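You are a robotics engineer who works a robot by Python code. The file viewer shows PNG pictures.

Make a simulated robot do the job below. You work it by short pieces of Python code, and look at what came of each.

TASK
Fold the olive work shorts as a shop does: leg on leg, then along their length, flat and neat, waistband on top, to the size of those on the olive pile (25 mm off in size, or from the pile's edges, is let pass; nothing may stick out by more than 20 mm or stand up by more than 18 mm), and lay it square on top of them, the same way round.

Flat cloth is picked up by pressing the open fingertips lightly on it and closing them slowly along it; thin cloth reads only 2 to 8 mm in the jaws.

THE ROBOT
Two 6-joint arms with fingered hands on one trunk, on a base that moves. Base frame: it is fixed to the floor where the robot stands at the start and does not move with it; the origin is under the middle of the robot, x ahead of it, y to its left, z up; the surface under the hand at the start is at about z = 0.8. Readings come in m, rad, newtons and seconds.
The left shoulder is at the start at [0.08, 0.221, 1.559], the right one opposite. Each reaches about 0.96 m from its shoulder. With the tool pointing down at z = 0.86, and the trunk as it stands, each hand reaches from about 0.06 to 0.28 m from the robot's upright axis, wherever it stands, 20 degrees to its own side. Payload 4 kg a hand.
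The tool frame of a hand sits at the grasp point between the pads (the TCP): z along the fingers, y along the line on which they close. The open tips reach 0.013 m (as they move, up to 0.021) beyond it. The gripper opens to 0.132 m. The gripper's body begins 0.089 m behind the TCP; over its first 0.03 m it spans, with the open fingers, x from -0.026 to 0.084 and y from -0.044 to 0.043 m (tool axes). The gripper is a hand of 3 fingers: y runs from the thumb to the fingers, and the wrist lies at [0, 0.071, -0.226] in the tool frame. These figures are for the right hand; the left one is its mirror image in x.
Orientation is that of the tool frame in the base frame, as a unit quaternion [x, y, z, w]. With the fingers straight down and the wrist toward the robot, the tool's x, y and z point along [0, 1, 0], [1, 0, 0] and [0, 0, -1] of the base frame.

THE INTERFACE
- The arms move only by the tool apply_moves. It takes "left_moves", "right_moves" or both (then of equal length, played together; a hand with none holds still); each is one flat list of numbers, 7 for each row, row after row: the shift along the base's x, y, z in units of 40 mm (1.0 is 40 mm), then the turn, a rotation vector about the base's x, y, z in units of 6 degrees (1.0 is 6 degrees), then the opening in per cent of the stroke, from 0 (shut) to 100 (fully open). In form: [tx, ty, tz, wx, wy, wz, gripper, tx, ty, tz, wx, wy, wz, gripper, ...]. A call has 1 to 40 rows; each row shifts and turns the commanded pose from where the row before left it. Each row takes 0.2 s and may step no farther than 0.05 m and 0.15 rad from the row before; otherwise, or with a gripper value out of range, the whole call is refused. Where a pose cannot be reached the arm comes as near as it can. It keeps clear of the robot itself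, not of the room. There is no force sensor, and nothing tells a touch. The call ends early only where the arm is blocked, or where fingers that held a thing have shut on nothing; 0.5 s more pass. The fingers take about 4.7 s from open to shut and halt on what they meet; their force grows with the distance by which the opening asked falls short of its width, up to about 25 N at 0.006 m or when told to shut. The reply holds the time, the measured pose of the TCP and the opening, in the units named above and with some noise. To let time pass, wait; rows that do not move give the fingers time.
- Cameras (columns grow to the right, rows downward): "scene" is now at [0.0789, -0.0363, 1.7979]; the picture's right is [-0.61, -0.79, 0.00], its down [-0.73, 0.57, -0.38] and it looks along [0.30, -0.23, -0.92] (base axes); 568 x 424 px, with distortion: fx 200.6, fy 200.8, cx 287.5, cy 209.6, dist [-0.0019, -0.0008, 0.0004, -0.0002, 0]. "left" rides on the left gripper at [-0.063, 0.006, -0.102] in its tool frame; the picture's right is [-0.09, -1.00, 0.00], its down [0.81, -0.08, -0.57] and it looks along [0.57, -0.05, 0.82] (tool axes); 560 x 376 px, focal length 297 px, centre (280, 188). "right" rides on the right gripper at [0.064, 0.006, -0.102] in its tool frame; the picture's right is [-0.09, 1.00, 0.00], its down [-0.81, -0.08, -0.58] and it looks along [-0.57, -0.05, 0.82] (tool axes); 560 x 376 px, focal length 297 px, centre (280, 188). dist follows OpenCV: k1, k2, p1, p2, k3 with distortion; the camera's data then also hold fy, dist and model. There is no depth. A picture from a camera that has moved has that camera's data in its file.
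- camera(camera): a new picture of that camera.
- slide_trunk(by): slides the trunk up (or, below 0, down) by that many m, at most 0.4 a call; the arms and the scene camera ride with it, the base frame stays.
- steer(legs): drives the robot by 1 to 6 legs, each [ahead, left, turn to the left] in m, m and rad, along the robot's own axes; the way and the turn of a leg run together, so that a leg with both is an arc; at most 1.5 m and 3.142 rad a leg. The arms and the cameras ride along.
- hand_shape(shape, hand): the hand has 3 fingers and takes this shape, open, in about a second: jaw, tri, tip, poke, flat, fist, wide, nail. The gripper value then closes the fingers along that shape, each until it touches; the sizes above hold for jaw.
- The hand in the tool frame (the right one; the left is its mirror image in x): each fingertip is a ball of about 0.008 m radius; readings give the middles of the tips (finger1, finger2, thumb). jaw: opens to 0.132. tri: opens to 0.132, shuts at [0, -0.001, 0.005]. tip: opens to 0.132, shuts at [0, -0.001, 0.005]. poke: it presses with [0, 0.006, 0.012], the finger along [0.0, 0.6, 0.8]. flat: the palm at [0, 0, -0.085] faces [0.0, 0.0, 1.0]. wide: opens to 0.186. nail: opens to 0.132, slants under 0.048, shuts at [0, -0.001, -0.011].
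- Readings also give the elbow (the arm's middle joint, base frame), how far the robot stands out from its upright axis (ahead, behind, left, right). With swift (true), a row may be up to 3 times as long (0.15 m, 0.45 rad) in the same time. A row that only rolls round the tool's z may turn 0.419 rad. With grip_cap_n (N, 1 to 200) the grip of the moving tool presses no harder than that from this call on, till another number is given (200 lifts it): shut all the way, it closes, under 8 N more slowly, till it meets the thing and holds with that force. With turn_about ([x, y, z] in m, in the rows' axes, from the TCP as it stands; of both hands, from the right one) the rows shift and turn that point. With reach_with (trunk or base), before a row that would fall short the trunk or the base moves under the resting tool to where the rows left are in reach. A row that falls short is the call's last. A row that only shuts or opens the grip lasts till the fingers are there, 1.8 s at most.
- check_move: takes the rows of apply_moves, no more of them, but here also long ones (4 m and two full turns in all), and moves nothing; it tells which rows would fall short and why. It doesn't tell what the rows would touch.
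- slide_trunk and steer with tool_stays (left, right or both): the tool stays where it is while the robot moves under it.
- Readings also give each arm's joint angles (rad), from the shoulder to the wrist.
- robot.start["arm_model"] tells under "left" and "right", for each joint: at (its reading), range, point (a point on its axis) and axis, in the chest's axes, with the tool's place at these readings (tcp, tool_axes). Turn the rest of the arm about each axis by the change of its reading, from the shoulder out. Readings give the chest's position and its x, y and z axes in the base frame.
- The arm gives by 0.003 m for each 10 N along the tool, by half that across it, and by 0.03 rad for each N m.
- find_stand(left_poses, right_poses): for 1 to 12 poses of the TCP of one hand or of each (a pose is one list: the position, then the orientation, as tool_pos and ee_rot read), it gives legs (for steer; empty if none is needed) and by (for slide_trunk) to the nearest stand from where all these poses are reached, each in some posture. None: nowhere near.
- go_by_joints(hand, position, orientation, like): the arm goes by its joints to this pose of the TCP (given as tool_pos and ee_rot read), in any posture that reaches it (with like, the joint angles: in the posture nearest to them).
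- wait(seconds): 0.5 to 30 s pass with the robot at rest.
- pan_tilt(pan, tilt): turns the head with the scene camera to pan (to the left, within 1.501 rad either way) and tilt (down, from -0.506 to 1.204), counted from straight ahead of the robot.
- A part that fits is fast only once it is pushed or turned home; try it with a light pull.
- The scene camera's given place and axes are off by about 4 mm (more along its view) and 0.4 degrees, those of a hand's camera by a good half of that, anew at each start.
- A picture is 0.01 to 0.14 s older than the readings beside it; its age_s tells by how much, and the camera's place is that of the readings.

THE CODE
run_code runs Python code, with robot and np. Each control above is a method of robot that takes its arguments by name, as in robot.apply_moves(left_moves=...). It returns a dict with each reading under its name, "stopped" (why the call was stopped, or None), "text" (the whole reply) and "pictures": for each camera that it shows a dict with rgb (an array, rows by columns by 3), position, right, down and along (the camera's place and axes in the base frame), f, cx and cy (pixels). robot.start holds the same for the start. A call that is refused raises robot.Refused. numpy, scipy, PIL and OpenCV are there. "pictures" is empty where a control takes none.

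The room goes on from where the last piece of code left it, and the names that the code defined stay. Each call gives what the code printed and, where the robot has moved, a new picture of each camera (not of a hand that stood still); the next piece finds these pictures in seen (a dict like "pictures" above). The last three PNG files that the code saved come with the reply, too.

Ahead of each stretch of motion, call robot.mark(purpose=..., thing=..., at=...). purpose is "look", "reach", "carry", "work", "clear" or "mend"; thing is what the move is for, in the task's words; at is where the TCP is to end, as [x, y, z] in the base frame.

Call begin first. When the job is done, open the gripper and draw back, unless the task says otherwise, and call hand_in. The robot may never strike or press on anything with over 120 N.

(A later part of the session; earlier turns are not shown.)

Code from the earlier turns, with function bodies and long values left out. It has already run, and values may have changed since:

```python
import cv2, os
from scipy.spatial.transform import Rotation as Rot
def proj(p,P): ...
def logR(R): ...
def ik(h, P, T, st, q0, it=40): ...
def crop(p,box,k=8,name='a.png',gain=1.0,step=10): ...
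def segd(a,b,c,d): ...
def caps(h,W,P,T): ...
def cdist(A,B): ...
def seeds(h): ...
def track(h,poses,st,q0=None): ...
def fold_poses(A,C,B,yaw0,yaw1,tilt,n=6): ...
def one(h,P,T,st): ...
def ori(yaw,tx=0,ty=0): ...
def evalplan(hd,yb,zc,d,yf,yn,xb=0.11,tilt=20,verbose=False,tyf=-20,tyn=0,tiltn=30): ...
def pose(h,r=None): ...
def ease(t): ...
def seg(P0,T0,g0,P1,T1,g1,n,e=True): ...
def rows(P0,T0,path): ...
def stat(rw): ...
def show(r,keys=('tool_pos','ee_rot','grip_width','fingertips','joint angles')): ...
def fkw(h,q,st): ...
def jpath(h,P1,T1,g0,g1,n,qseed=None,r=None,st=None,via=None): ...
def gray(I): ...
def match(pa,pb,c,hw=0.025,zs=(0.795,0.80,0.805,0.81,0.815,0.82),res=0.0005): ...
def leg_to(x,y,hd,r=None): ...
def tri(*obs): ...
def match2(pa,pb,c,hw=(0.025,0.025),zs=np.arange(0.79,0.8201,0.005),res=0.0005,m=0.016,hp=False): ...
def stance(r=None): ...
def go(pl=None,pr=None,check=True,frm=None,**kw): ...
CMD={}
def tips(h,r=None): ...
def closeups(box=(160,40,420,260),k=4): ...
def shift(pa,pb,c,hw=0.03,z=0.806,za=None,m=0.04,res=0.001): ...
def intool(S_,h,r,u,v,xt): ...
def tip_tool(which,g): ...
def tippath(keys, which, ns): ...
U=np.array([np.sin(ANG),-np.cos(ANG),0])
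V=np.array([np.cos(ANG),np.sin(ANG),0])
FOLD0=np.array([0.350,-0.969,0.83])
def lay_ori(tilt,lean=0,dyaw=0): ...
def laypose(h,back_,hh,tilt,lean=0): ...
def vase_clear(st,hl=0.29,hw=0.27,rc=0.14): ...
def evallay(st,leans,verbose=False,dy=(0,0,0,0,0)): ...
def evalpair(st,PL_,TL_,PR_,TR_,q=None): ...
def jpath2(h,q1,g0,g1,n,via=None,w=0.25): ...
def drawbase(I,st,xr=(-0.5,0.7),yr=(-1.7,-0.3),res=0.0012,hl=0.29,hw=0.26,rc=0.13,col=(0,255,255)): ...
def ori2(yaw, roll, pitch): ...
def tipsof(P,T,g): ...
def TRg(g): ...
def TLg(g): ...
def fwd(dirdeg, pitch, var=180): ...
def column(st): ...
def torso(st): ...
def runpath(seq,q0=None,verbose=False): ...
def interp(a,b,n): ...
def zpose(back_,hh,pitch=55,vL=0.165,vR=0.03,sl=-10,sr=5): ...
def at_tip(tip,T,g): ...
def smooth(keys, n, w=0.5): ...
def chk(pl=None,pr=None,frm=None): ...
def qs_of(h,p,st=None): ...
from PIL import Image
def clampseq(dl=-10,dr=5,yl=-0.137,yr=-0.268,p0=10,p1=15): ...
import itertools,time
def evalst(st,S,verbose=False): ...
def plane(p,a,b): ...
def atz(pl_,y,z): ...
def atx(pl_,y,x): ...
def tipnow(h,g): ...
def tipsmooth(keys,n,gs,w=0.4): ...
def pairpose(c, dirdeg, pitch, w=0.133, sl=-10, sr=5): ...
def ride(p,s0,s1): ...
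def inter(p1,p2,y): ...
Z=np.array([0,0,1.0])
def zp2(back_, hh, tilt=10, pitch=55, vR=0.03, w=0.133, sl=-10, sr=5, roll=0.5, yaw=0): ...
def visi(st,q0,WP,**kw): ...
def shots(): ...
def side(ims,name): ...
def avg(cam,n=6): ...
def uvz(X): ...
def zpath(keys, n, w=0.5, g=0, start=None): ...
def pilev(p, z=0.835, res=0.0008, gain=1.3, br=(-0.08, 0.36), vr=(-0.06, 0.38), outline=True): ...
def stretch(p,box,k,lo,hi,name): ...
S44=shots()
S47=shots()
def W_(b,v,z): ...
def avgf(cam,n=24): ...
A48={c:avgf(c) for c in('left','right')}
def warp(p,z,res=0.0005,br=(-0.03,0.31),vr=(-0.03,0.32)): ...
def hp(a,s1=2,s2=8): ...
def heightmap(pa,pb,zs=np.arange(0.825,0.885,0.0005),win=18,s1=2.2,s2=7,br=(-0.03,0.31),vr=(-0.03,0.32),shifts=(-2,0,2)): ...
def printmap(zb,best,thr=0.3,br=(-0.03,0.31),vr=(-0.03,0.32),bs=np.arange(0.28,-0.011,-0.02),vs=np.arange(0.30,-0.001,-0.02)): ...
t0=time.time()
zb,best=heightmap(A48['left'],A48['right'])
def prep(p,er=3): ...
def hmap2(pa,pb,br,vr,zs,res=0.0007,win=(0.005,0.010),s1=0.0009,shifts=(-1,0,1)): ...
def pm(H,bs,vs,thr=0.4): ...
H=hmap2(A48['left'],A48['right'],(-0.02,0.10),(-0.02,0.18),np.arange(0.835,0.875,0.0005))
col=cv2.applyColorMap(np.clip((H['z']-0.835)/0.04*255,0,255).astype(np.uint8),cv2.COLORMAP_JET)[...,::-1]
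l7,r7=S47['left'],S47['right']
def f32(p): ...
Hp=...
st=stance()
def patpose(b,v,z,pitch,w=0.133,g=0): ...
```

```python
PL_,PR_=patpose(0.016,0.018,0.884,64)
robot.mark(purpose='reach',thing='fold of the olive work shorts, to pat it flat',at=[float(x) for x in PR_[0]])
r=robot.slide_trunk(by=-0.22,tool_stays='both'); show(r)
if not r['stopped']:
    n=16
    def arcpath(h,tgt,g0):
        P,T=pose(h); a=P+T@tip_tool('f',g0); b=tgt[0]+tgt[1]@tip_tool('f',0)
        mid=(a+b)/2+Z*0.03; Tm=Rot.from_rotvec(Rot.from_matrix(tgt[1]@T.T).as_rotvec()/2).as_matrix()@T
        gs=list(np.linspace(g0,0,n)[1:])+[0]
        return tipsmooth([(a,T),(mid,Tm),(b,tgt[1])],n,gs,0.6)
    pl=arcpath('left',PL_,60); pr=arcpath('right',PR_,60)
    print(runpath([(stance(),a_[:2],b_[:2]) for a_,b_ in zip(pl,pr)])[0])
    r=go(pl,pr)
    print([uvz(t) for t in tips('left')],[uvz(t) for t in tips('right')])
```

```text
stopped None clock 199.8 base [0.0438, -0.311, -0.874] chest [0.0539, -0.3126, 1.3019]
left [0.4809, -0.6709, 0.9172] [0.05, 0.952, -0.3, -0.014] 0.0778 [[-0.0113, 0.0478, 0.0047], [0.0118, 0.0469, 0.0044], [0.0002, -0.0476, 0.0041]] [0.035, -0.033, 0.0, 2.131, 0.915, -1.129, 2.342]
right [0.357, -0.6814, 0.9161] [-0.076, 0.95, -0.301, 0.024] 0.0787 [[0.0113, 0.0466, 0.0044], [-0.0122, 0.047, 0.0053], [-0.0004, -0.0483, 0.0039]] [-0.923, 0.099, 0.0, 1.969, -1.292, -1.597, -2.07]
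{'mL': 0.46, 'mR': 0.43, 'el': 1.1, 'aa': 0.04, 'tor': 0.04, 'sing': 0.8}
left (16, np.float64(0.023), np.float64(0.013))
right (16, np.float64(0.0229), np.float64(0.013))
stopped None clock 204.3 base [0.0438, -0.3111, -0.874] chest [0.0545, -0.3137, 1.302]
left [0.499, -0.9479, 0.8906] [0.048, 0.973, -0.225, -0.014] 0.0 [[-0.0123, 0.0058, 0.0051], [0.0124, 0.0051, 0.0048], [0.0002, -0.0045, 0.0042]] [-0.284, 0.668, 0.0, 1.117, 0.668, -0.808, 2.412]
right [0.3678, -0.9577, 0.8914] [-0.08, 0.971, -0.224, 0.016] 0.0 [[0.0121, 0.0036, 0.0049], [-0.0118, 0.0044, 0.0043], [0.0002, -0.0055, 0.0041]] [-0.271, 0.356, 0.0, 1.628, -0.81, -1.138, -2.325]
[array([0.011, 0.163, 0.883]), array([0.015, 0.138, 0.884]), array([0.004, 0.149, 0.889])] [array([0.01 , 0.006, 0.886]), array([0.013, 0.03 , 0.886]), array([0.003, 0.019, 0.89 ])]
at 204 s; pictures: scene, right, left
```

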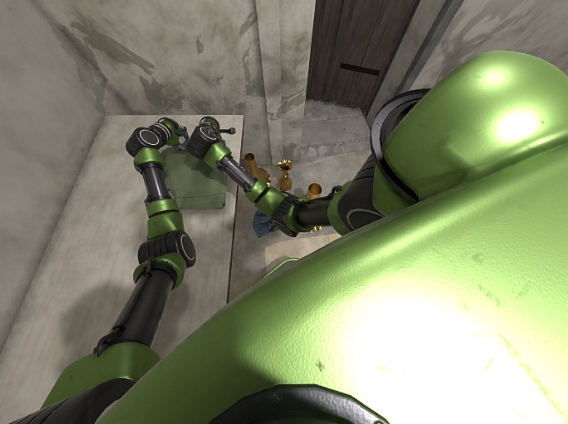

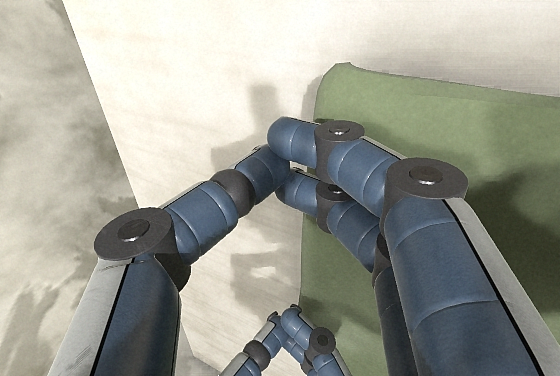

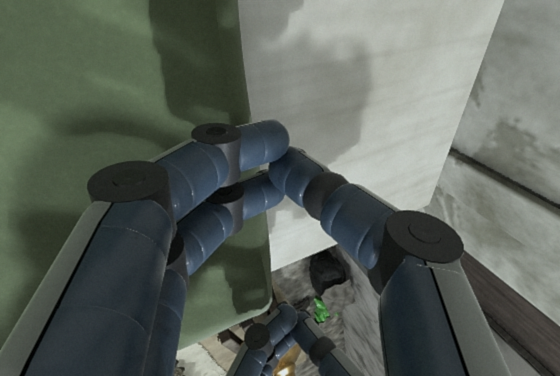

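```python
A49={c:avgf(c,16) for c in('left','right','scene')}
kw=dict(z=0.848,br=(-0.05,0.15),vr=(-0.04,0.22),res=0.0004)
side([pilev(A49['left'],gain=1.7,**kw),pilev(A49['right'],gain=1.3,**kw)],'/tmp/a.png')
for c in A49: print(c,uvz(A49[c]['position']))
X,e=tri((A49['left'],268,309),(A49['right'],337,64)); print(uvz(X),e)
side([pilev(A49['scene'],gain=1.7,z=0.845)],'/tmp/b.png')
crop(A49['right'],(290,40,480,160),6,'/tmp/c.png',1.3,10)
```

```text
left [0.048 0.221 0.979]
right [ 0.054 -0.049  0.981]
scene [ 0.593 -0.229  1.539]
[ 0.017 -0.015  0.854] [[-2.1, 0.4], [-4.4, -0.2]]
at 210 s; pictures: a.png, b.png, c.png
```

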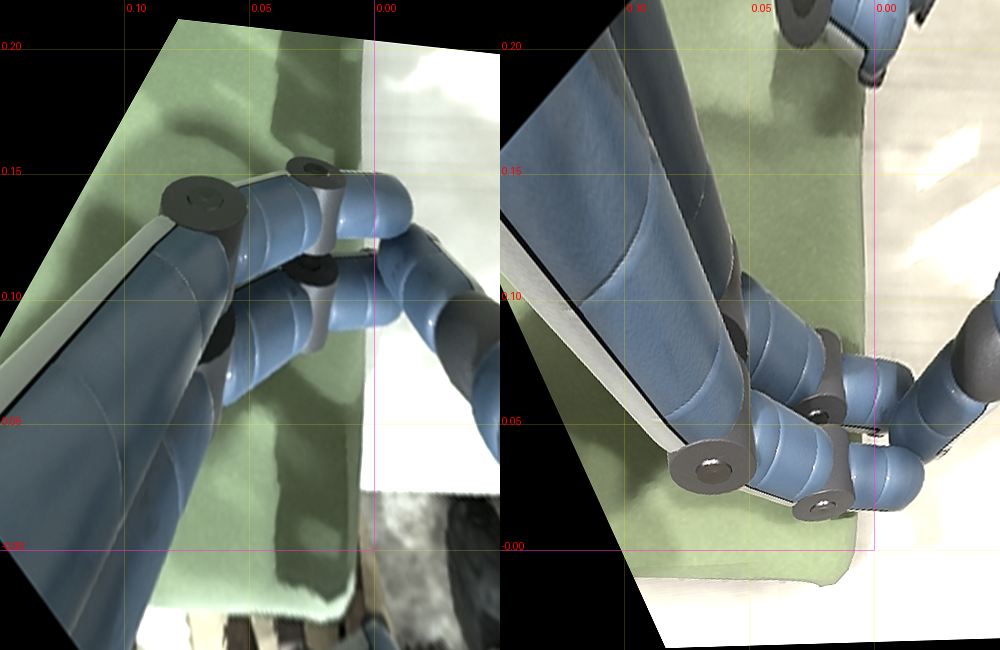

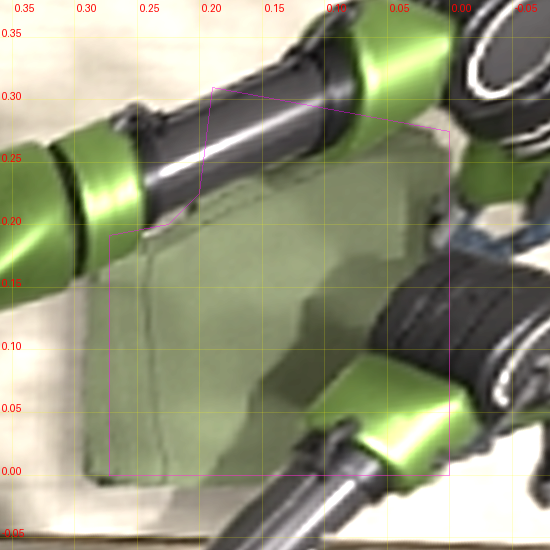

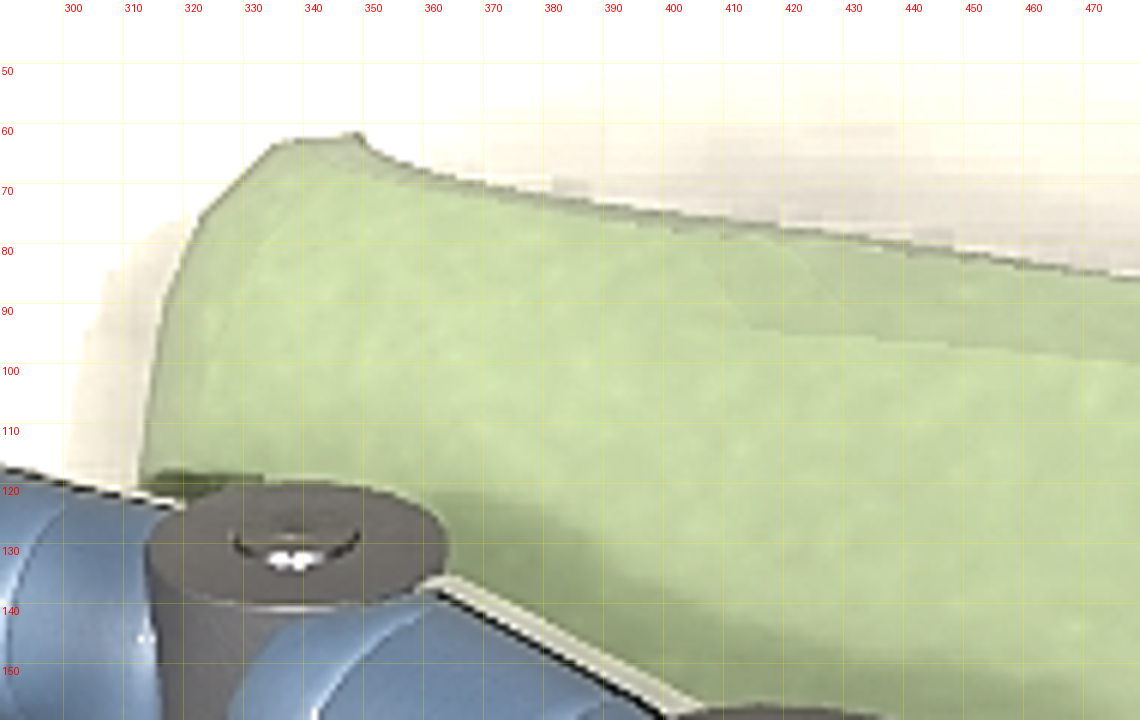

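```python
def tipmid(h): t=np.array(tips(h)); return (t[0]+t[1])/2
TLp,TRp=CMD['left'][1],CMD['right'][1]
offL=CMD['left'][0]-tipmid('left'); offR=CMD['right'][0]-tipmid('right'); print(offL,offR)
def pp(b,v,z,vl=None,bl=None): return (W_(b if bl is None else bl,v+0.133 if vl is None else vl,z)+offL,TLp,0),(W_(b,v,z)+offR,TRp,0)
keys=[(0.0145,0.014,0.877),(0.016,0.012,0.868),(0.016,0.012,0.861),(0.016,0.012,0.855),(0.016,0.012,0.851),(0.016,0.012,0.849),(0.016,0.012,0.849)]
pl=[pp(*k)[0] for k in keys]; pr=[pp(*k)[1] for k in keys]
robot.mark(purpose='work',thing='fold of the olive work shorts: pat it flat',at=[float(x) for x in pr[-1][0]])
r=go(pl,pr,frm=dict(CMD))
print([uvz(t) for t in tips('left')],[uvz(t) for t in tips('right')])
print(np.round(pose('left')[0]-CMD['left'][0],4),np.round(pose('right')[0]-CMD['right'][0],4))
```

```text
[-0.00032787 -0.002204    0.00847012] [ 0.00025087 -0.00095249  0.00667012]
left (7, np.float64(0.0093), np.float64(0.0))
right (7, np.float64(0.01), np.float64(0.0))
stopped None clock 211.6 base [0.0438, -0.311, -0.874] chest [0.054, -0.3131, 1.3021]
left [0.4936, -0.9447, 0.8572] [0.048, 0.973, -0.225, -0.014] 0.0 [[-0.0124, 0.0034, 0.0041], [0.0119, 0.0025, 0.0046], [0.0003, -0.0013, 0.0027]] [-0.29, 0.646, 0.0, 1.056, 0.717, -0.74, 2.342]
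right [0.3609, -0.9535, 0.8557] [-0.08, 0.971, -0.224, 0.017] 0.0 [[0.0118, 0.0012, 0.0054], [-0.0123, 0.0018, 0.0039], [-0.0002, -0.0039, 0.0023]] [-0.269, 0.311, 0.0, 1.585, -0.841, -1.077, -2.253]
[array([0.013, 0.157, 0.852]), array([0.016, 0.133, 0.852]), array([0.011, 0.144, 0.855])] [array([0.012, 0.   , 0.85 ]), array([0.016, 0.024, 0.851]), array([0.01 , 0.013, 0.855])]
[ 0.0005 -0.0001 -0.0003] [-0.0001 -0.0004  0.    ]
at 212 s; pictures: scene, right, left
```

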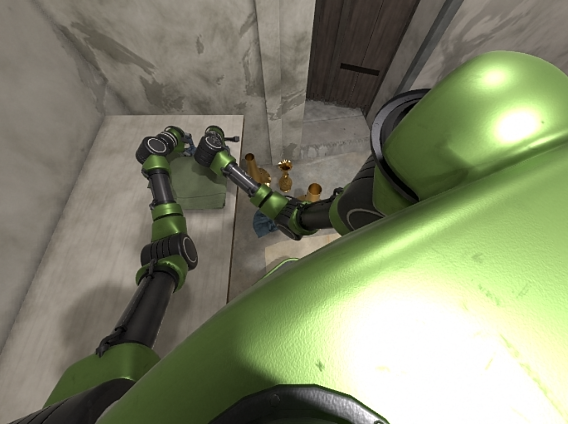

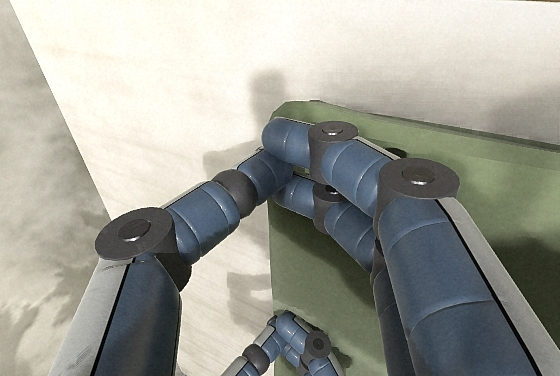

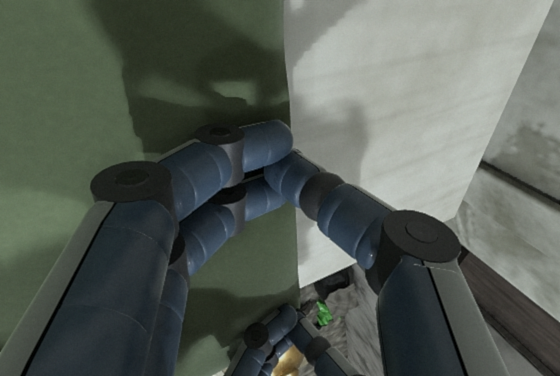

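```python
keys=[(0.016,0.012,0.846),(0.016,0.012,0.844),(0.016,0.012,0.844)]
pl=[pp(*k)[0] for k in keys]; pr=[pp(*k)[1] for k in keys]
r=go(pl,pr,frm=dict(CMD))
print([uvz(t) for t in tips('left')],[uvz(t) for t in tips('right')])
print(np.round(pose('left')[0]-CMD['left'][0],4),np.round(pose('right')[0]-CMD['right'][0],4))
```

```text
left (3, np.float64(0.003), np.float64(0.0))
right (3, np.float64(0.003), np.float64(0.0))
stopped None clock 214.4 base [0.0438, -0.3111, -0.874] chest [0.0536, -0.3125, 1.3022]
left [0.4934, -0.9446, 0.8546] [0.048, 0.973, -0.225, -0.014] 0.0 [[-0.0117, 0.0034, 0.0036], [0.0127, 0.0017, 0.0039], [0.0003, -0.0013, 0.0027]] [-0.29, 0.646, 0.0, 1.047, 0.724, -0.731, 2.334]
right [0.3612, -0.9531, 0.8531] [-0.08, 0.971, -0.225, 0.017] 0.0 [[0.0118, 0.0012, 0.0054], [-0.0132, 0.0004, 0.0036], [-0.0002, -0.0039, 0.0023]] [-0.269, 0.311, 0.0, 1.576, -0.846, -1.072, -2.244]
[array([0.013, 0.157, 0.85 ]), array([0.016, 0.132, 0.85 ]), array([0.012, 0.144, 0.853])] [array([0.013, 0.001, 0.848]), array([0.015, 0.026, 0.85 ]), array([0.011, 0.013, 0.853])]
[0.0003 0.     0.0021] [0.0002 0.     0.0024]
at 214 s; pictures: scene
```

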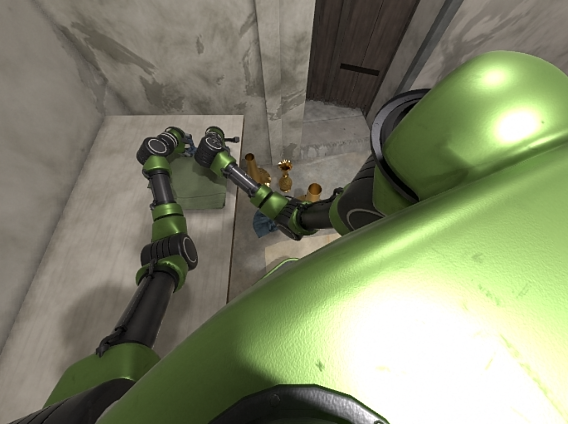

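```python
keys=[(0.016,0.012,0.852),(0.016,0.013,0.866),(0.016,0.021,0.879),(0.016,0.037,0.886),(0.016,0.052,0.885),(0.016,0.058,0.881)]
pl=[pp(*k)[0] for k in keys]; pr=[pp(*k)[1] for k in keys]
robot.mark(purpose='work',thing='fold of the olive work shorts: pat it flat',at=[float(x) for x in pr[-1][0]])
r=go(pl,pr,frm=dict(CMD))
time.sleep(1.5)
A50={c:avgf(c,16) for c in('left','right')}
kw=dict(z=0.848,br=(-0.05,0.15),vr=(-0.04,0.28),res=0.0004)
side([pilev(A50['left'],gain=1.7,**kw),pilev(A50['right'],gain=1.3,**kw)],'/tmp/a.png')
for A in(A49,A50):
    H=hmap2(A['left'],A['right'],(-0.01,0.07),(-0.02,0.26),np.arange(0.835,0.87,0.0005),win=(0.004,0.006))
    pm(H,np.arange(0.056,-0.001,-0.008),np.arange(0.25,-0.011,-0.01),0.4)
```

```text
left (6, np.float64(0.0175), np.float64(0.0))
right (6, np.float64(0.0175), np.float64(0.0))
stopped None clock 216.3 base [0.0438, -0.311, -0.874] chest [0.0547, -0.3137, 1.302]
left [0.54, -0.9417, 0.8879] [0.048, 0.973, -0.225, -0.014] 0.0 [[-0.0122, 0.0055, 0.0042], [0.0122, 0.0047, 0.0055], [0.0003, -0.0052, 0.0034]] [-0.22, 0.71, 0.0, 1.035, 0.75, -0.82, 2.311]
right [0.4071, -0.9501, 0.8871] [-0.08, 0.971, -0.224, 0.016] 0.0 [[0.0115, 0.0033, 0.0056], [-0.0121, 0.0029, 0.0046], [0.0, -0.0045, 0.0032]] [-0.325, 0.428, 0.0, 1.504, -0.862, -1.141, -2.246]
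        0.056  0.048  0.040  0.032  0.024  0.016  0.008  0.000
 0.250      .      .      .      .      .      .      .      .
 0.240      .      .      .      .      .      .      .      .
 0.230      .      .      .      .      .      .      .      .
 0.220      .      .      .      .      .      .      .      .
 0.210      .      .      .      .      .      .      .      .
 0.200      .      .      .      .      .      .      .      .
 0.190      .      .      .      .      .      .      .      .
 0.180      .      .      .      .      .      .      .      .
 0.170      .      .      .      .      .      .      .      .
 0.160      .      .      .      .      .      .      .      .
 0.150      .      .      .      .      .      .      .      .
 0.140      .      .      .      .      .      .      .      .
 0.130      .      .      .      .      .      .      .      .
 0.120      .      .      .      .      .      .      .      .
 0.110      .      .      .      .      .      .      .      .
 0.100      .      .      .      .      .      .      .      .
 0.090      .      .      .      .     59     59      .      .
 0.080      .      .      .      .     59     59      .      .
 0.070      .      .      .      .      .      .      .      .
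 0.060      .      .      .      .      .      .      .      .
 0.050      .      .      .      .      .      .      .      .
 0.040      .      .      .      .      .      .      .      .
 0.030      .      .      .      .      .      .      .      .
 0.020      .      .      .      .      .      .      .      .
 0.010      .      .      .      .      .      .      .      .
-0.000      .      .      .      .      .      .      .      .
-0.010      .      .      .      .      .      .      .      .
        0.056  0.048  0.040  0.032  0.024  0.016  0.008  0.000
 0.250      .      .      .      .      .      .      .      .
 0.240      .      .      .      .      .      .      .      .
 0.230      .      .      .      .      .      .      .      .
 0.220     51      .      .      .      .      .      .      .
 0.210      .      .      .      .      .     35      .      .
 0.200      .      .      .      .      .      .      .      .
 0.190      .      .      .      .      .      .      .      .
 0.180      .      .      .      .      .      .      .      .
 0.170      .      .      .      .      .      .      .      .
 0.160      .      .      .      .      .      .      .      .
 0.150      .      .      .      .      .      .      .      .
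 0.140      .      .      .      .      .     64      .      .
 0.130      .      .      .      .     54     54      .      .
 0.120      .      .      .      .     54     55      .      .
 0.110      .      .      .      .      .      .      .      .
 0.100      .      .      .      .      .      .      .      .
 0.090      .      .      .      .      .      .      .      .
 0.080      .      .      .      .      .      .      .      .
 0.070      .      .      .      .      .      .      .      .
 0.060      .      .      .      .      .      .      .      .
 0.050      .      .      .      .      .      .      .      .
 0.040      .      .      .      .      .      .      .      .
 0.030      .     53      .      .      .      .      .      .
 0.020      .      .      .      .      .      .      .      .
 0.010      .      .      .      .      .      .      .      .
-0.000      .      .      .      .      .      .      .      .
-0.010      .      .      .      .      .      .      .      .
at 220 s; pictures: scene, right, left, a.png
```

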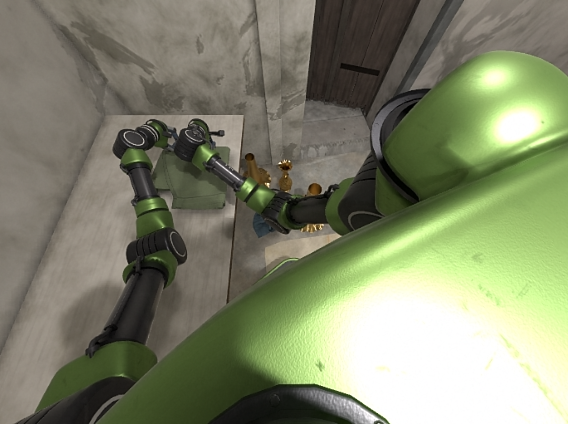

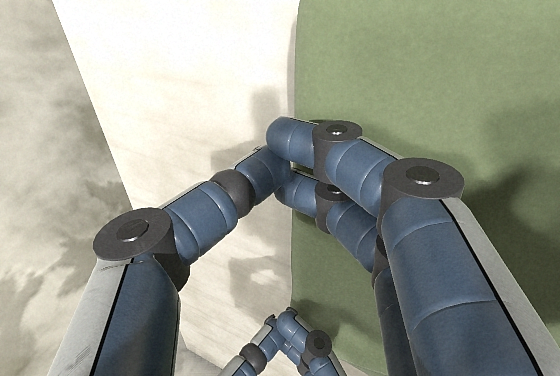

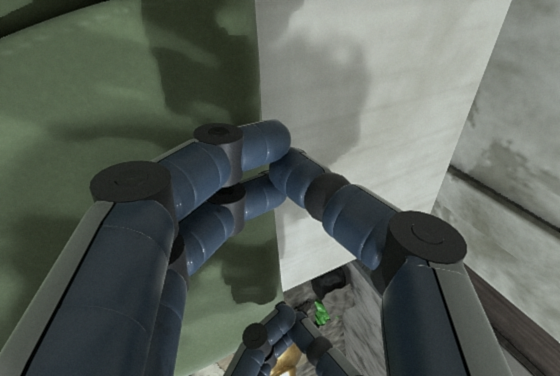

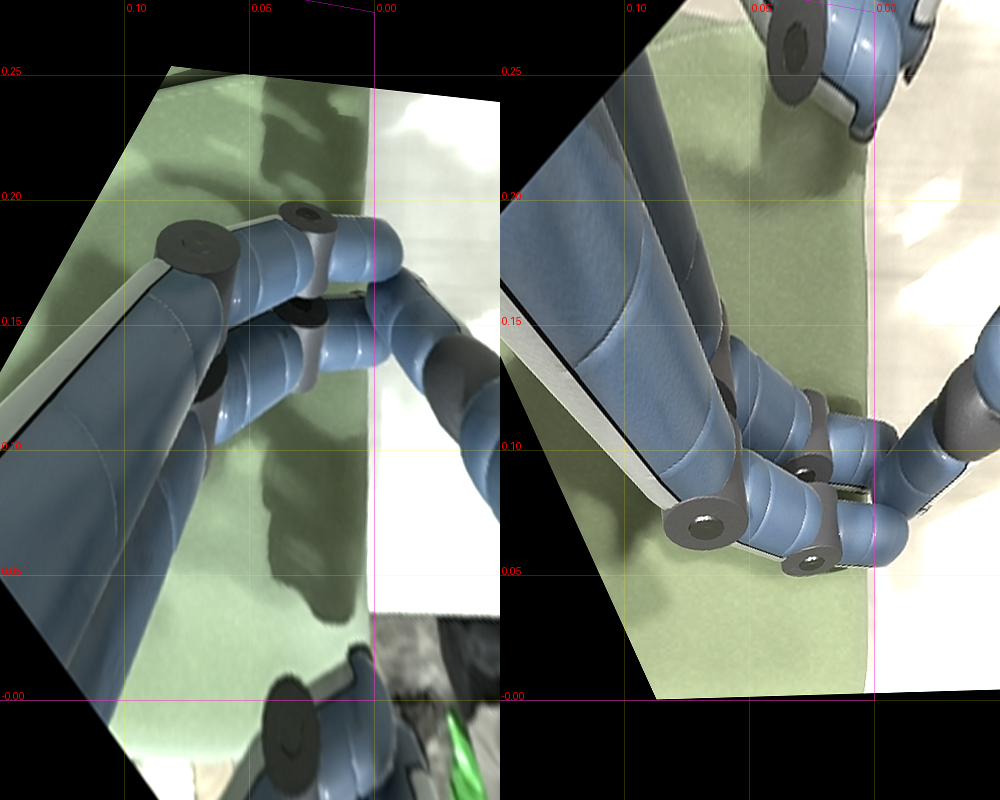

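```python
def pat(v,b=0.0145): return [(b,v,0.871),(b,v,0.861),(b,v,0.853),(b,v,0.848),(b,v,0.8448),(b,v,0.8448),(b,v,0.8448),(b,v,0.8448),(b,v,0.8448),(b,v,0.852),(b,v+0.001,0.865)]
keys=pat(0.058)+[(0.0145,0.068,0.876),(0.0145,0.084,0.881),(0.0145,0.100,0.879)]+pat(0.106)+[(0.018,0.106,0.882)]
pl=[pp(*k)[0] for k in keys]; pr=[pp(*k)[1] for k in keys]
print(runpath([(stance(),a_[:2],b_[:2]) for a_,b_ in zip(pl,pr)])[0])
robot.mark(purpose='work',thing='fold of the olive work shorts: pat it flat',at=[float(x) for x in pr[-1][0]])
r=go(pl,pr,frm=dict(CMD))
time.sleep(1.5)
A51={c:avgf(c,16) for c in('left','right')}
kw=dict(z=0.848,br=(-0.05,0.15),vr=(-0.02,0.32),res=0.0004)
side([pilev(A51['left'],gain=1.7,**kw),pilev(A51['right'],gain=1.3,**kw)],'/tmp/a.png')
H=hmap2(A51['left'],A51['right'],(-0.01,0.07),(0.05,0.30),np.arange(0.835,0.87,0.0005),win=(0.004,0.006))
pm(H,np.arange(0.056,-0.001,-0.008),np.arange(0.28,0.06,-0.01),0.4)
```

```text
{'mL': 0.72, 'mR': 0.78, 'el': 0.75, 'aa': 0.04, 'tor': 0.13, 'sing': 0.74}
left (26, np.float64(0.0174), np.float64(0.0))
right (26, np.float64(0.0174), np.float64(0.0))
stopped None clock 227.1 base [0.0438, -0.311, -0.874] chest [0.0552, -0.3137, 1.302]
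left [0.5865, -0.9357, 0.8895] [0.048, 0.973, -0.225, -0.014] 0.0 [[-0.0122, 0.0055, 0.0042], [0.0122, 0.0047, 0.0055], [0.0003, -0.0052, 0.0034]] [-0.15, 0.777, 0.0, 0.922, 0.836, -0.834, 2.199]
right [0.4549, -0.9443, 0.8876] [-0.08, 0.971, -0.224, 0.016] 0.0 [[0.0115, 0.0033, 0.0056], [-0.0121, 0.0029, 0.0046], [0.0, -0.0045, 0.0032]] [-0.377, 0.534, 0.0, 1.337, -0.916, -1.14, -2.157]
        0.056  0.048  0.040  0.032  0.024  0.016  0.008  0.000
 0.280      .      .      .      .      .      .      .      .
 0.270      .      .      .      .      .      .      .      .
 0.260      .      .      .      .      .      .      .      .
 0.250      .      .      .      .      .      .      .      .
 0.240      .      .      .      .      .      .      .      .
 0.230      .      .      .      .      .      .      .      .
 0.220      .      .      .      .      .      .      .      .
 0.210      .      .      .      .      .      .      .      .
 0.200      .      .      .      .      .      .      .      .
 0.190      .      .      .      .      .      .      .      .
 0.180      .      .      .      .     55     54      .      .
 0.170      .      .      .      .      .     55      .      .
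 0.160      .      .      .      .      .      .      .      .
 0.150      .      .      .      .      .      .      .      .
 0.140      .      .      .      .      .      .      .      .
 0.130      .      .      .      .      .      .      .      .
 0.120      .      .      .      .      .      .      .      .
 0.110      .      .      .      .      .      .      .      .
 0.100     49     49      .      .      .      .      .      .
 0.090     49     50      .      .     53      .      .      .
 0.080     50     50      .      .     53      .      .      .
 0.070     50     50      .      .      .      .      .      .
 0.060     50     50      .      .      .      .      .      .
at 228 s; pictures: scene, right, left, a.png
```

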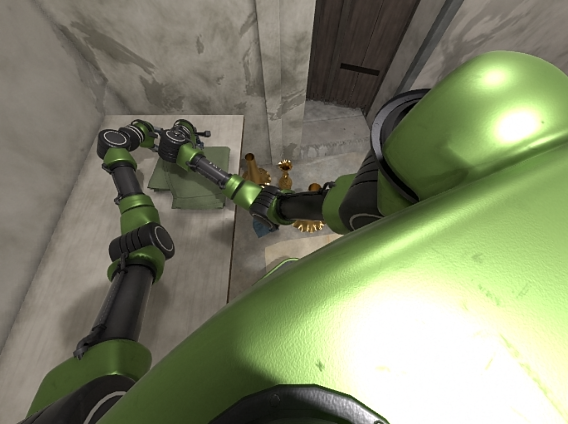

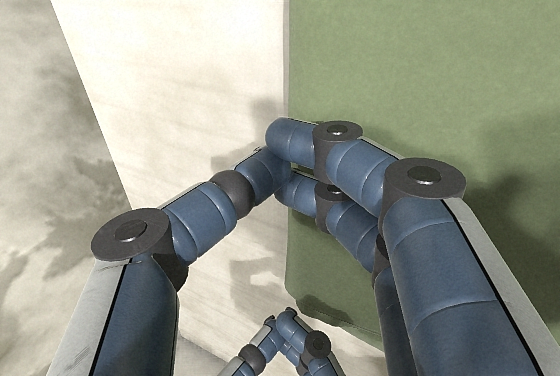

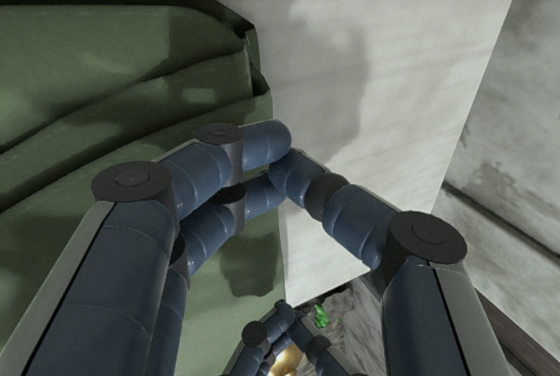

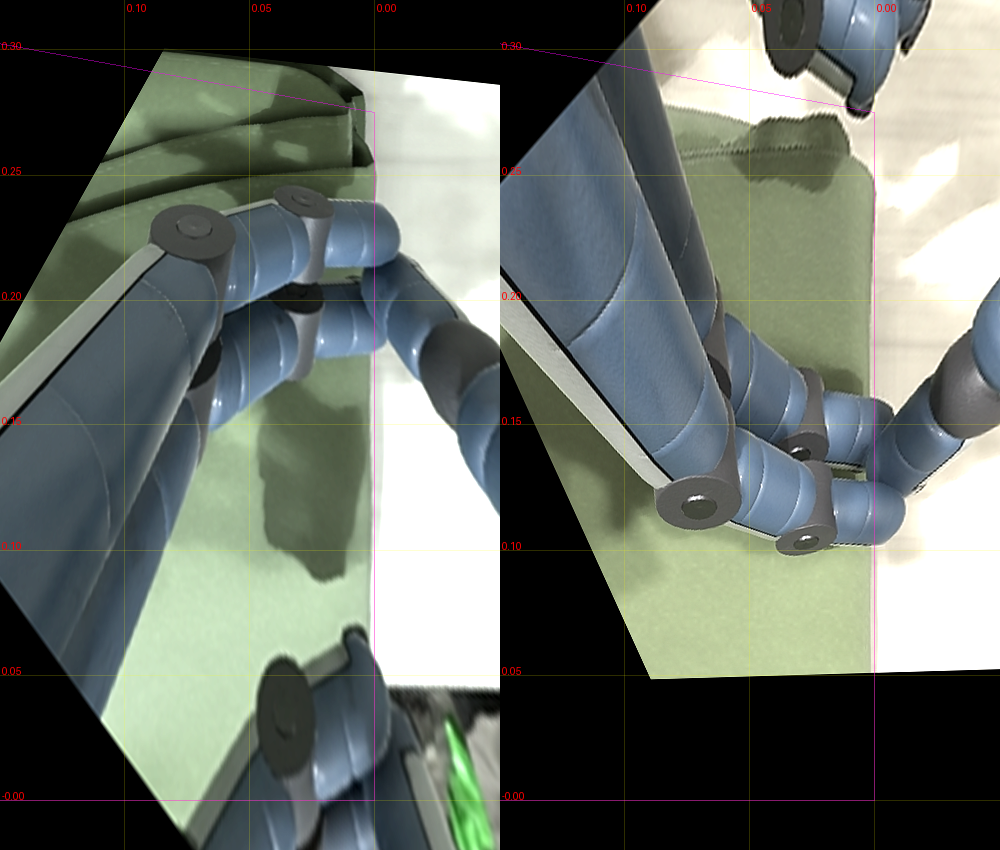

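```python
n=20
def outpath(h,tgt,T1):
    P,T=CMD[h]; mid=P+(tgt-P)*np.array([0.3,0.3,0.55]); Tm=Rot.from_rotvec(Rot.from_matrix(T1@T.T).as_rotvec()*0.45).as_matrix()@T
    p=smooth([(P,T,0),(mid,Tm,0),(tgt,T1,0)],n,0.4)
    return [(a,b,max(0,min(85,4.5*i))) for i,(a,b,_) in enumerate(p)]
pl=outpath('left',W_(0.19,0.265,1.0),fwd(-85.8-5,66)); pr=outpath('right',W_(0.19,0.02,1.0),fwd(-85.8+3,66))
print(runpath([(stance(),a_[:2],b_[:2]) for a_,b_ in zip(pl,pr)])[0])
print(min(min((P+T@tip_tool('f',g))[2] for P,T,g in p) for p in(pl,pr)))
robot.mark(purpose='clear',thing='olive work shorts on the olive pile',at=[float(x) for x in pr[-1][0]])
r=go(pl,pr,frm=dict(CMD))
time.sleep(1.5)
A52={c:avgf(c,32) for c in('left','right','scene')}
side([pilev(A52['scene'],gain=1.7,z=0.845),pilev(A52['left'],gain=1.9,z=0.845),pilev(A52['right'],gain=1.3,z=0.845)],'/tmp/a.png')
```

```text
{'mL': 0.42, 'mR': 0.35, 'el': 0.95, 'aa': 0.04, 'tor': 0.08, 'sing': 0.85}
0.8863953055710115
left (20, np.float64(0.0126), np.float64(0.006))
right (20, np.float64(0.0135), np.float64(0.003))
stopped None clock 232.8 base [0.0438, -0.311, -0.874] chest [0.0547, -0.3131, 1.302]
left [0.6001, -0.7597, 0.9991] [0.006, 0.978, -0.21, -0.004] 0.1135 [[-0.0123, 0.0639, 0.0062], [0.0121, 0.0642, 0.0056], [-0.0002, -0.0646, 0.0041]] [0.03, 0.489, 0.0, 1.784, 0.674, -1.342, 2.581]
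right [0.3564, -0.7785, 0.9996] [-0.065, 0.976, -0.209, 0.013] 0.1123 [[0.0123, 0.0629, 0.0053], [-0.0119, 0.064, 0.005], [-0.0004, -0.0649, 0.0042]] [-0.613, 0.312, 0.0, 2.07, -0.986, -1.648, -2.442]
at 233 s; pictures: scene, right, left, a.png
```

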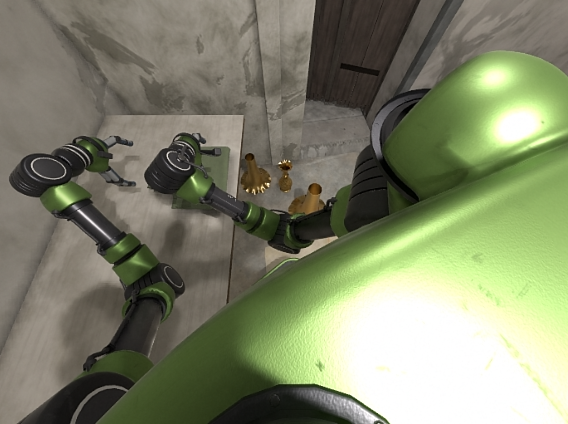

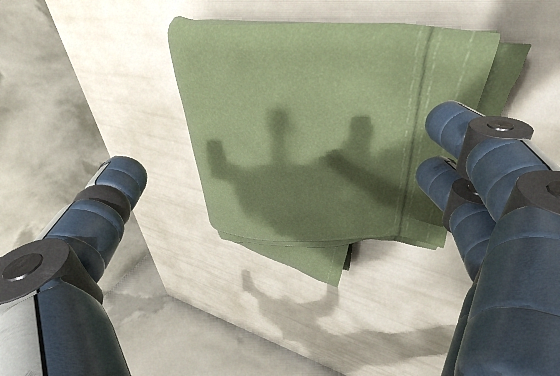

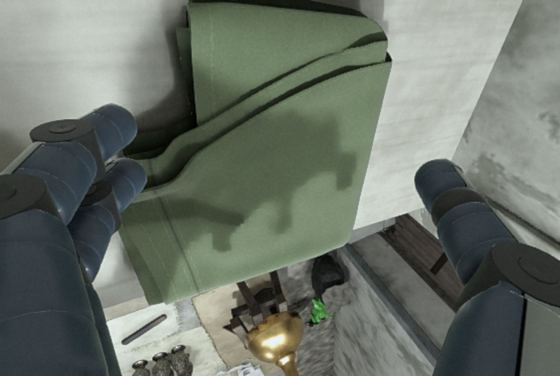

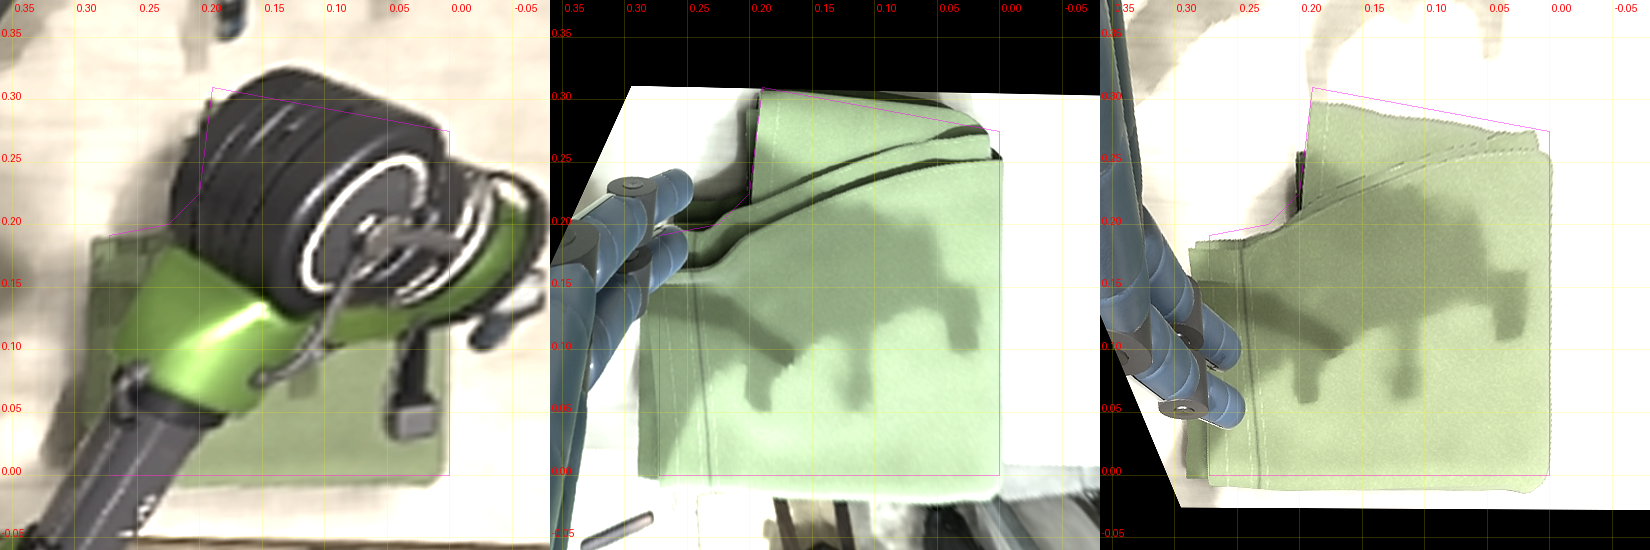

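```python
H=hmap2(A52['left'],A52['right'],(-0.02,0.30),(-0.03,0.32),np.arange(0.83,0.868,0.0007),res=0.001,win=(0.008,0.008),s1=0.001,shifts=(-1,0,1))
pm(H,np.arange(0.28,-0.001,-0.02),np.arange(0.30,-0.011,-0.02),0.45)
crop(A52['left'],(110,0,410,320),4,'/tmp/a.png',1.8,20)
crop(A52['right'],(150,0,550,300),3,'/tmp/b.png',1.2,20)
for c in A52: print(c,uvz(A52[c]['position']))
```

```text
0.280  0.260  0.240  0.220  0.200  0.180  0.160  0.140  0.120  0.100  0.080  0.060  0.040  0.020 -0.000
 0.300      .      .      .      .      .      .      .      .      .      .      .      .      .      .      .
 0.280      .      .      .      .      .     45     45     44     43     44      .      .      .      .      .
 0.260      .      .      .      .      .      .     43      .     43      .      .      .      .      .      .
 0.240      .      .      .      .      .     40      .      .      .      .      .      .     52     52      .
 0.220      .      .      .      .      .      .      .      .      .      .      .     50     50     52      .
 0.200      .      .      .      .      .      .      .      .     49     48     48     48     50      .      .
 0.180      .      .      .      .      .     50     49     48     48     48     48      .     50     53      .
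 0.160      .      .      .      .      .     49     49     48     48     48     48     48      .     54      .
 0.140      .     46      .      .     48     49     49     48     48     48     48     48     50      .      .
 0.120      .      .      .     43      .     50     49     48     48     48     48     48     50      .      .
 0.100      .      .      .     43      .     50      .     48     48     48     48     49      .      .      .
 0.080      .      .      .      .      .      .     50     49     48     49     48     49     50     53      .
 0.060      .      .      .     43      .     50     50     49      .     49     49     49      .     53      .
 0.040      .      .      .     44      .      .     50     50     49     49     50     50     52     54      .
 0.020      .      .      .      .      .      .     50      .      .      .      .      .     54      .      .
-0.000      .      .      .      .      .      .      .      .      .      .      .      .      .      .      .
left [0.232 0.332 1.089]
right [ 0.233 -0.046  1.091]
scene [ 0.593 -0.229  1.539]
at 233 s; pictures: a.png, b.png
```

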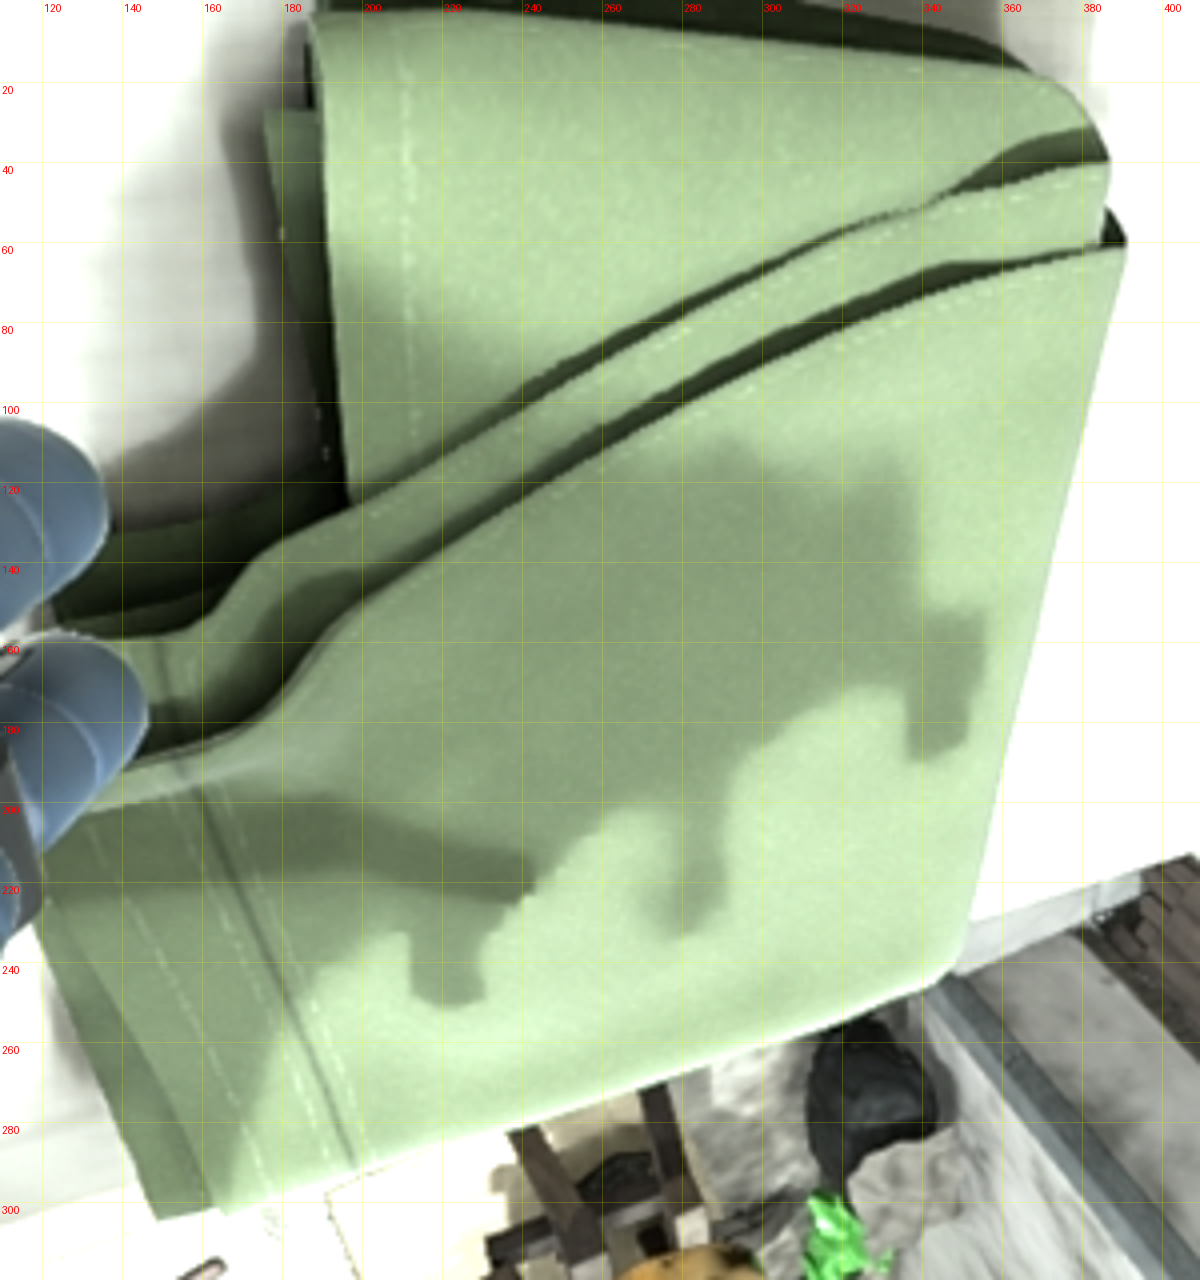

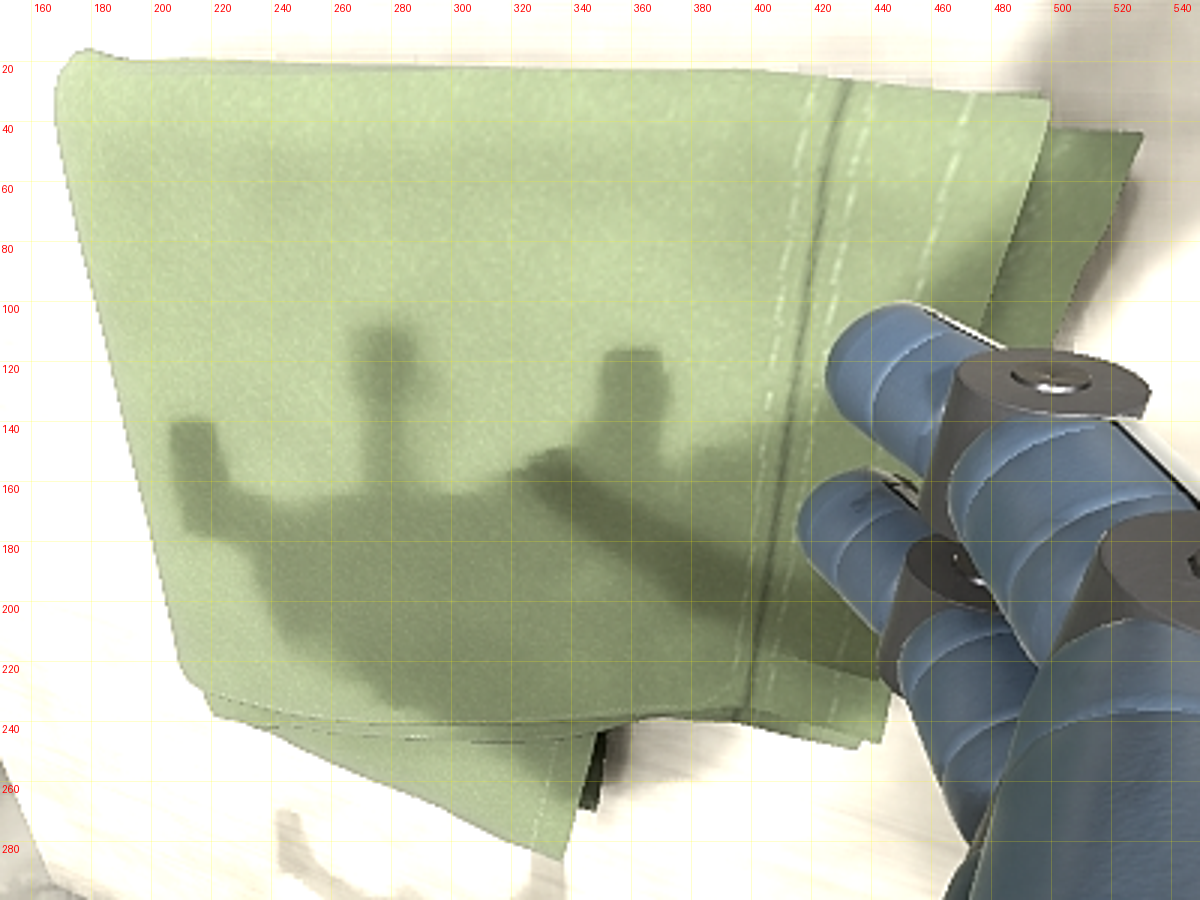

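```python
n=10
pl=seg(*CMD['left'],85,W_(0.40,0.25,1.03),fwd(-85.8-3,52),100,n); pr=seg(*CMD['right'],85,W_(0.39,0.035,1.03),fwd(-85.8+12,50),100,n)
gs=[88,91,94,97,100,100,100,100,100,100]
pl=[(a,b,g) for (a,b,_),g in zip(pl,gs)]; pr=[(a,b,g) for (a,b,_),g in zip(pr,gs)]
m,q=runpath([(stance(),a_[:2],b_[:2]) for a_,b_ in zip(pl,pr)]); print(m,np.round(q['left'],2),np.round(q['right'],2))
if isinstance(m,dict) and m['aa']>0.02 and min(m['mL'],m['mR'])>0.03:
    robot.mark(purpose='clear',thing='olive work shorts on the olive pile',at=[float(x) for x in pr[-1][0]])
    r=go(pl,pr,frm=dict(CMD))
    time.sleep(1.0)
    A53={c:avgf(c,12) for c in('left','right','scene')}
    side([pilev(A53['scene'],gain=1.5,z=0.845),pilev(A53['left'],gain=1.7,z=0.845),pilev(A53['right'],gain=1.2,z=0.845)],'/tmp/a.png')
    crop(A53['right'],(120,0,420,260),4,'/tmp/b.png',1.2,40)
    crop(A53['left'],(140,0,440,260),4,'/tmp/c.png',1.8,40)
```

```text
{'mL': 0.21, 'mR': 0.27, 'el': 1.82, 'aa': 0.03, 'tor': -0.0, 'sing': 1.35} [ 0.46  0.08  0.    2.36  1.11 -1.46  2.5 ] [-1.21  0.22  0.    2.14 -1.48 -1.73 -2.34]
left (10, np.float64(0.0274), np.float64(0.032))
right (10, np.float64(0.0261), np.float64(0.041))
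stopped None clock 235.4 base [0.0438, -0.3111, -0.874] chest [0.0542, -0.3123, 1.302]
left [0.5704, -0.5518, 1.0294] [-0.013, 0.946, -0.324, 0.003] 0.1318 [[-0.0126, 0.0738, 0.0046], [0.0124, 0.0739, 0.0065], [0.0005, -0.0751, 0.0039]] [0.466, 0.084, 0.0, 2.36, 1.1, -1.468, 2.508]
right [0.3567, -0.5781, 1.0291] [-0.134, 0.93, -0.339, 0.049] 0.1313 [[0.0123, 0.0741, 0.0053], [-0.0123, 0.0749, 0.0055], [0.0003, -0.0764, 0.004]] [-1.211, 0.216, 0.0, 2.136, -1.484, -1.726, -2.334]
at 235 s; pictures: scene, right, left, a.png, b.png, c.png
```

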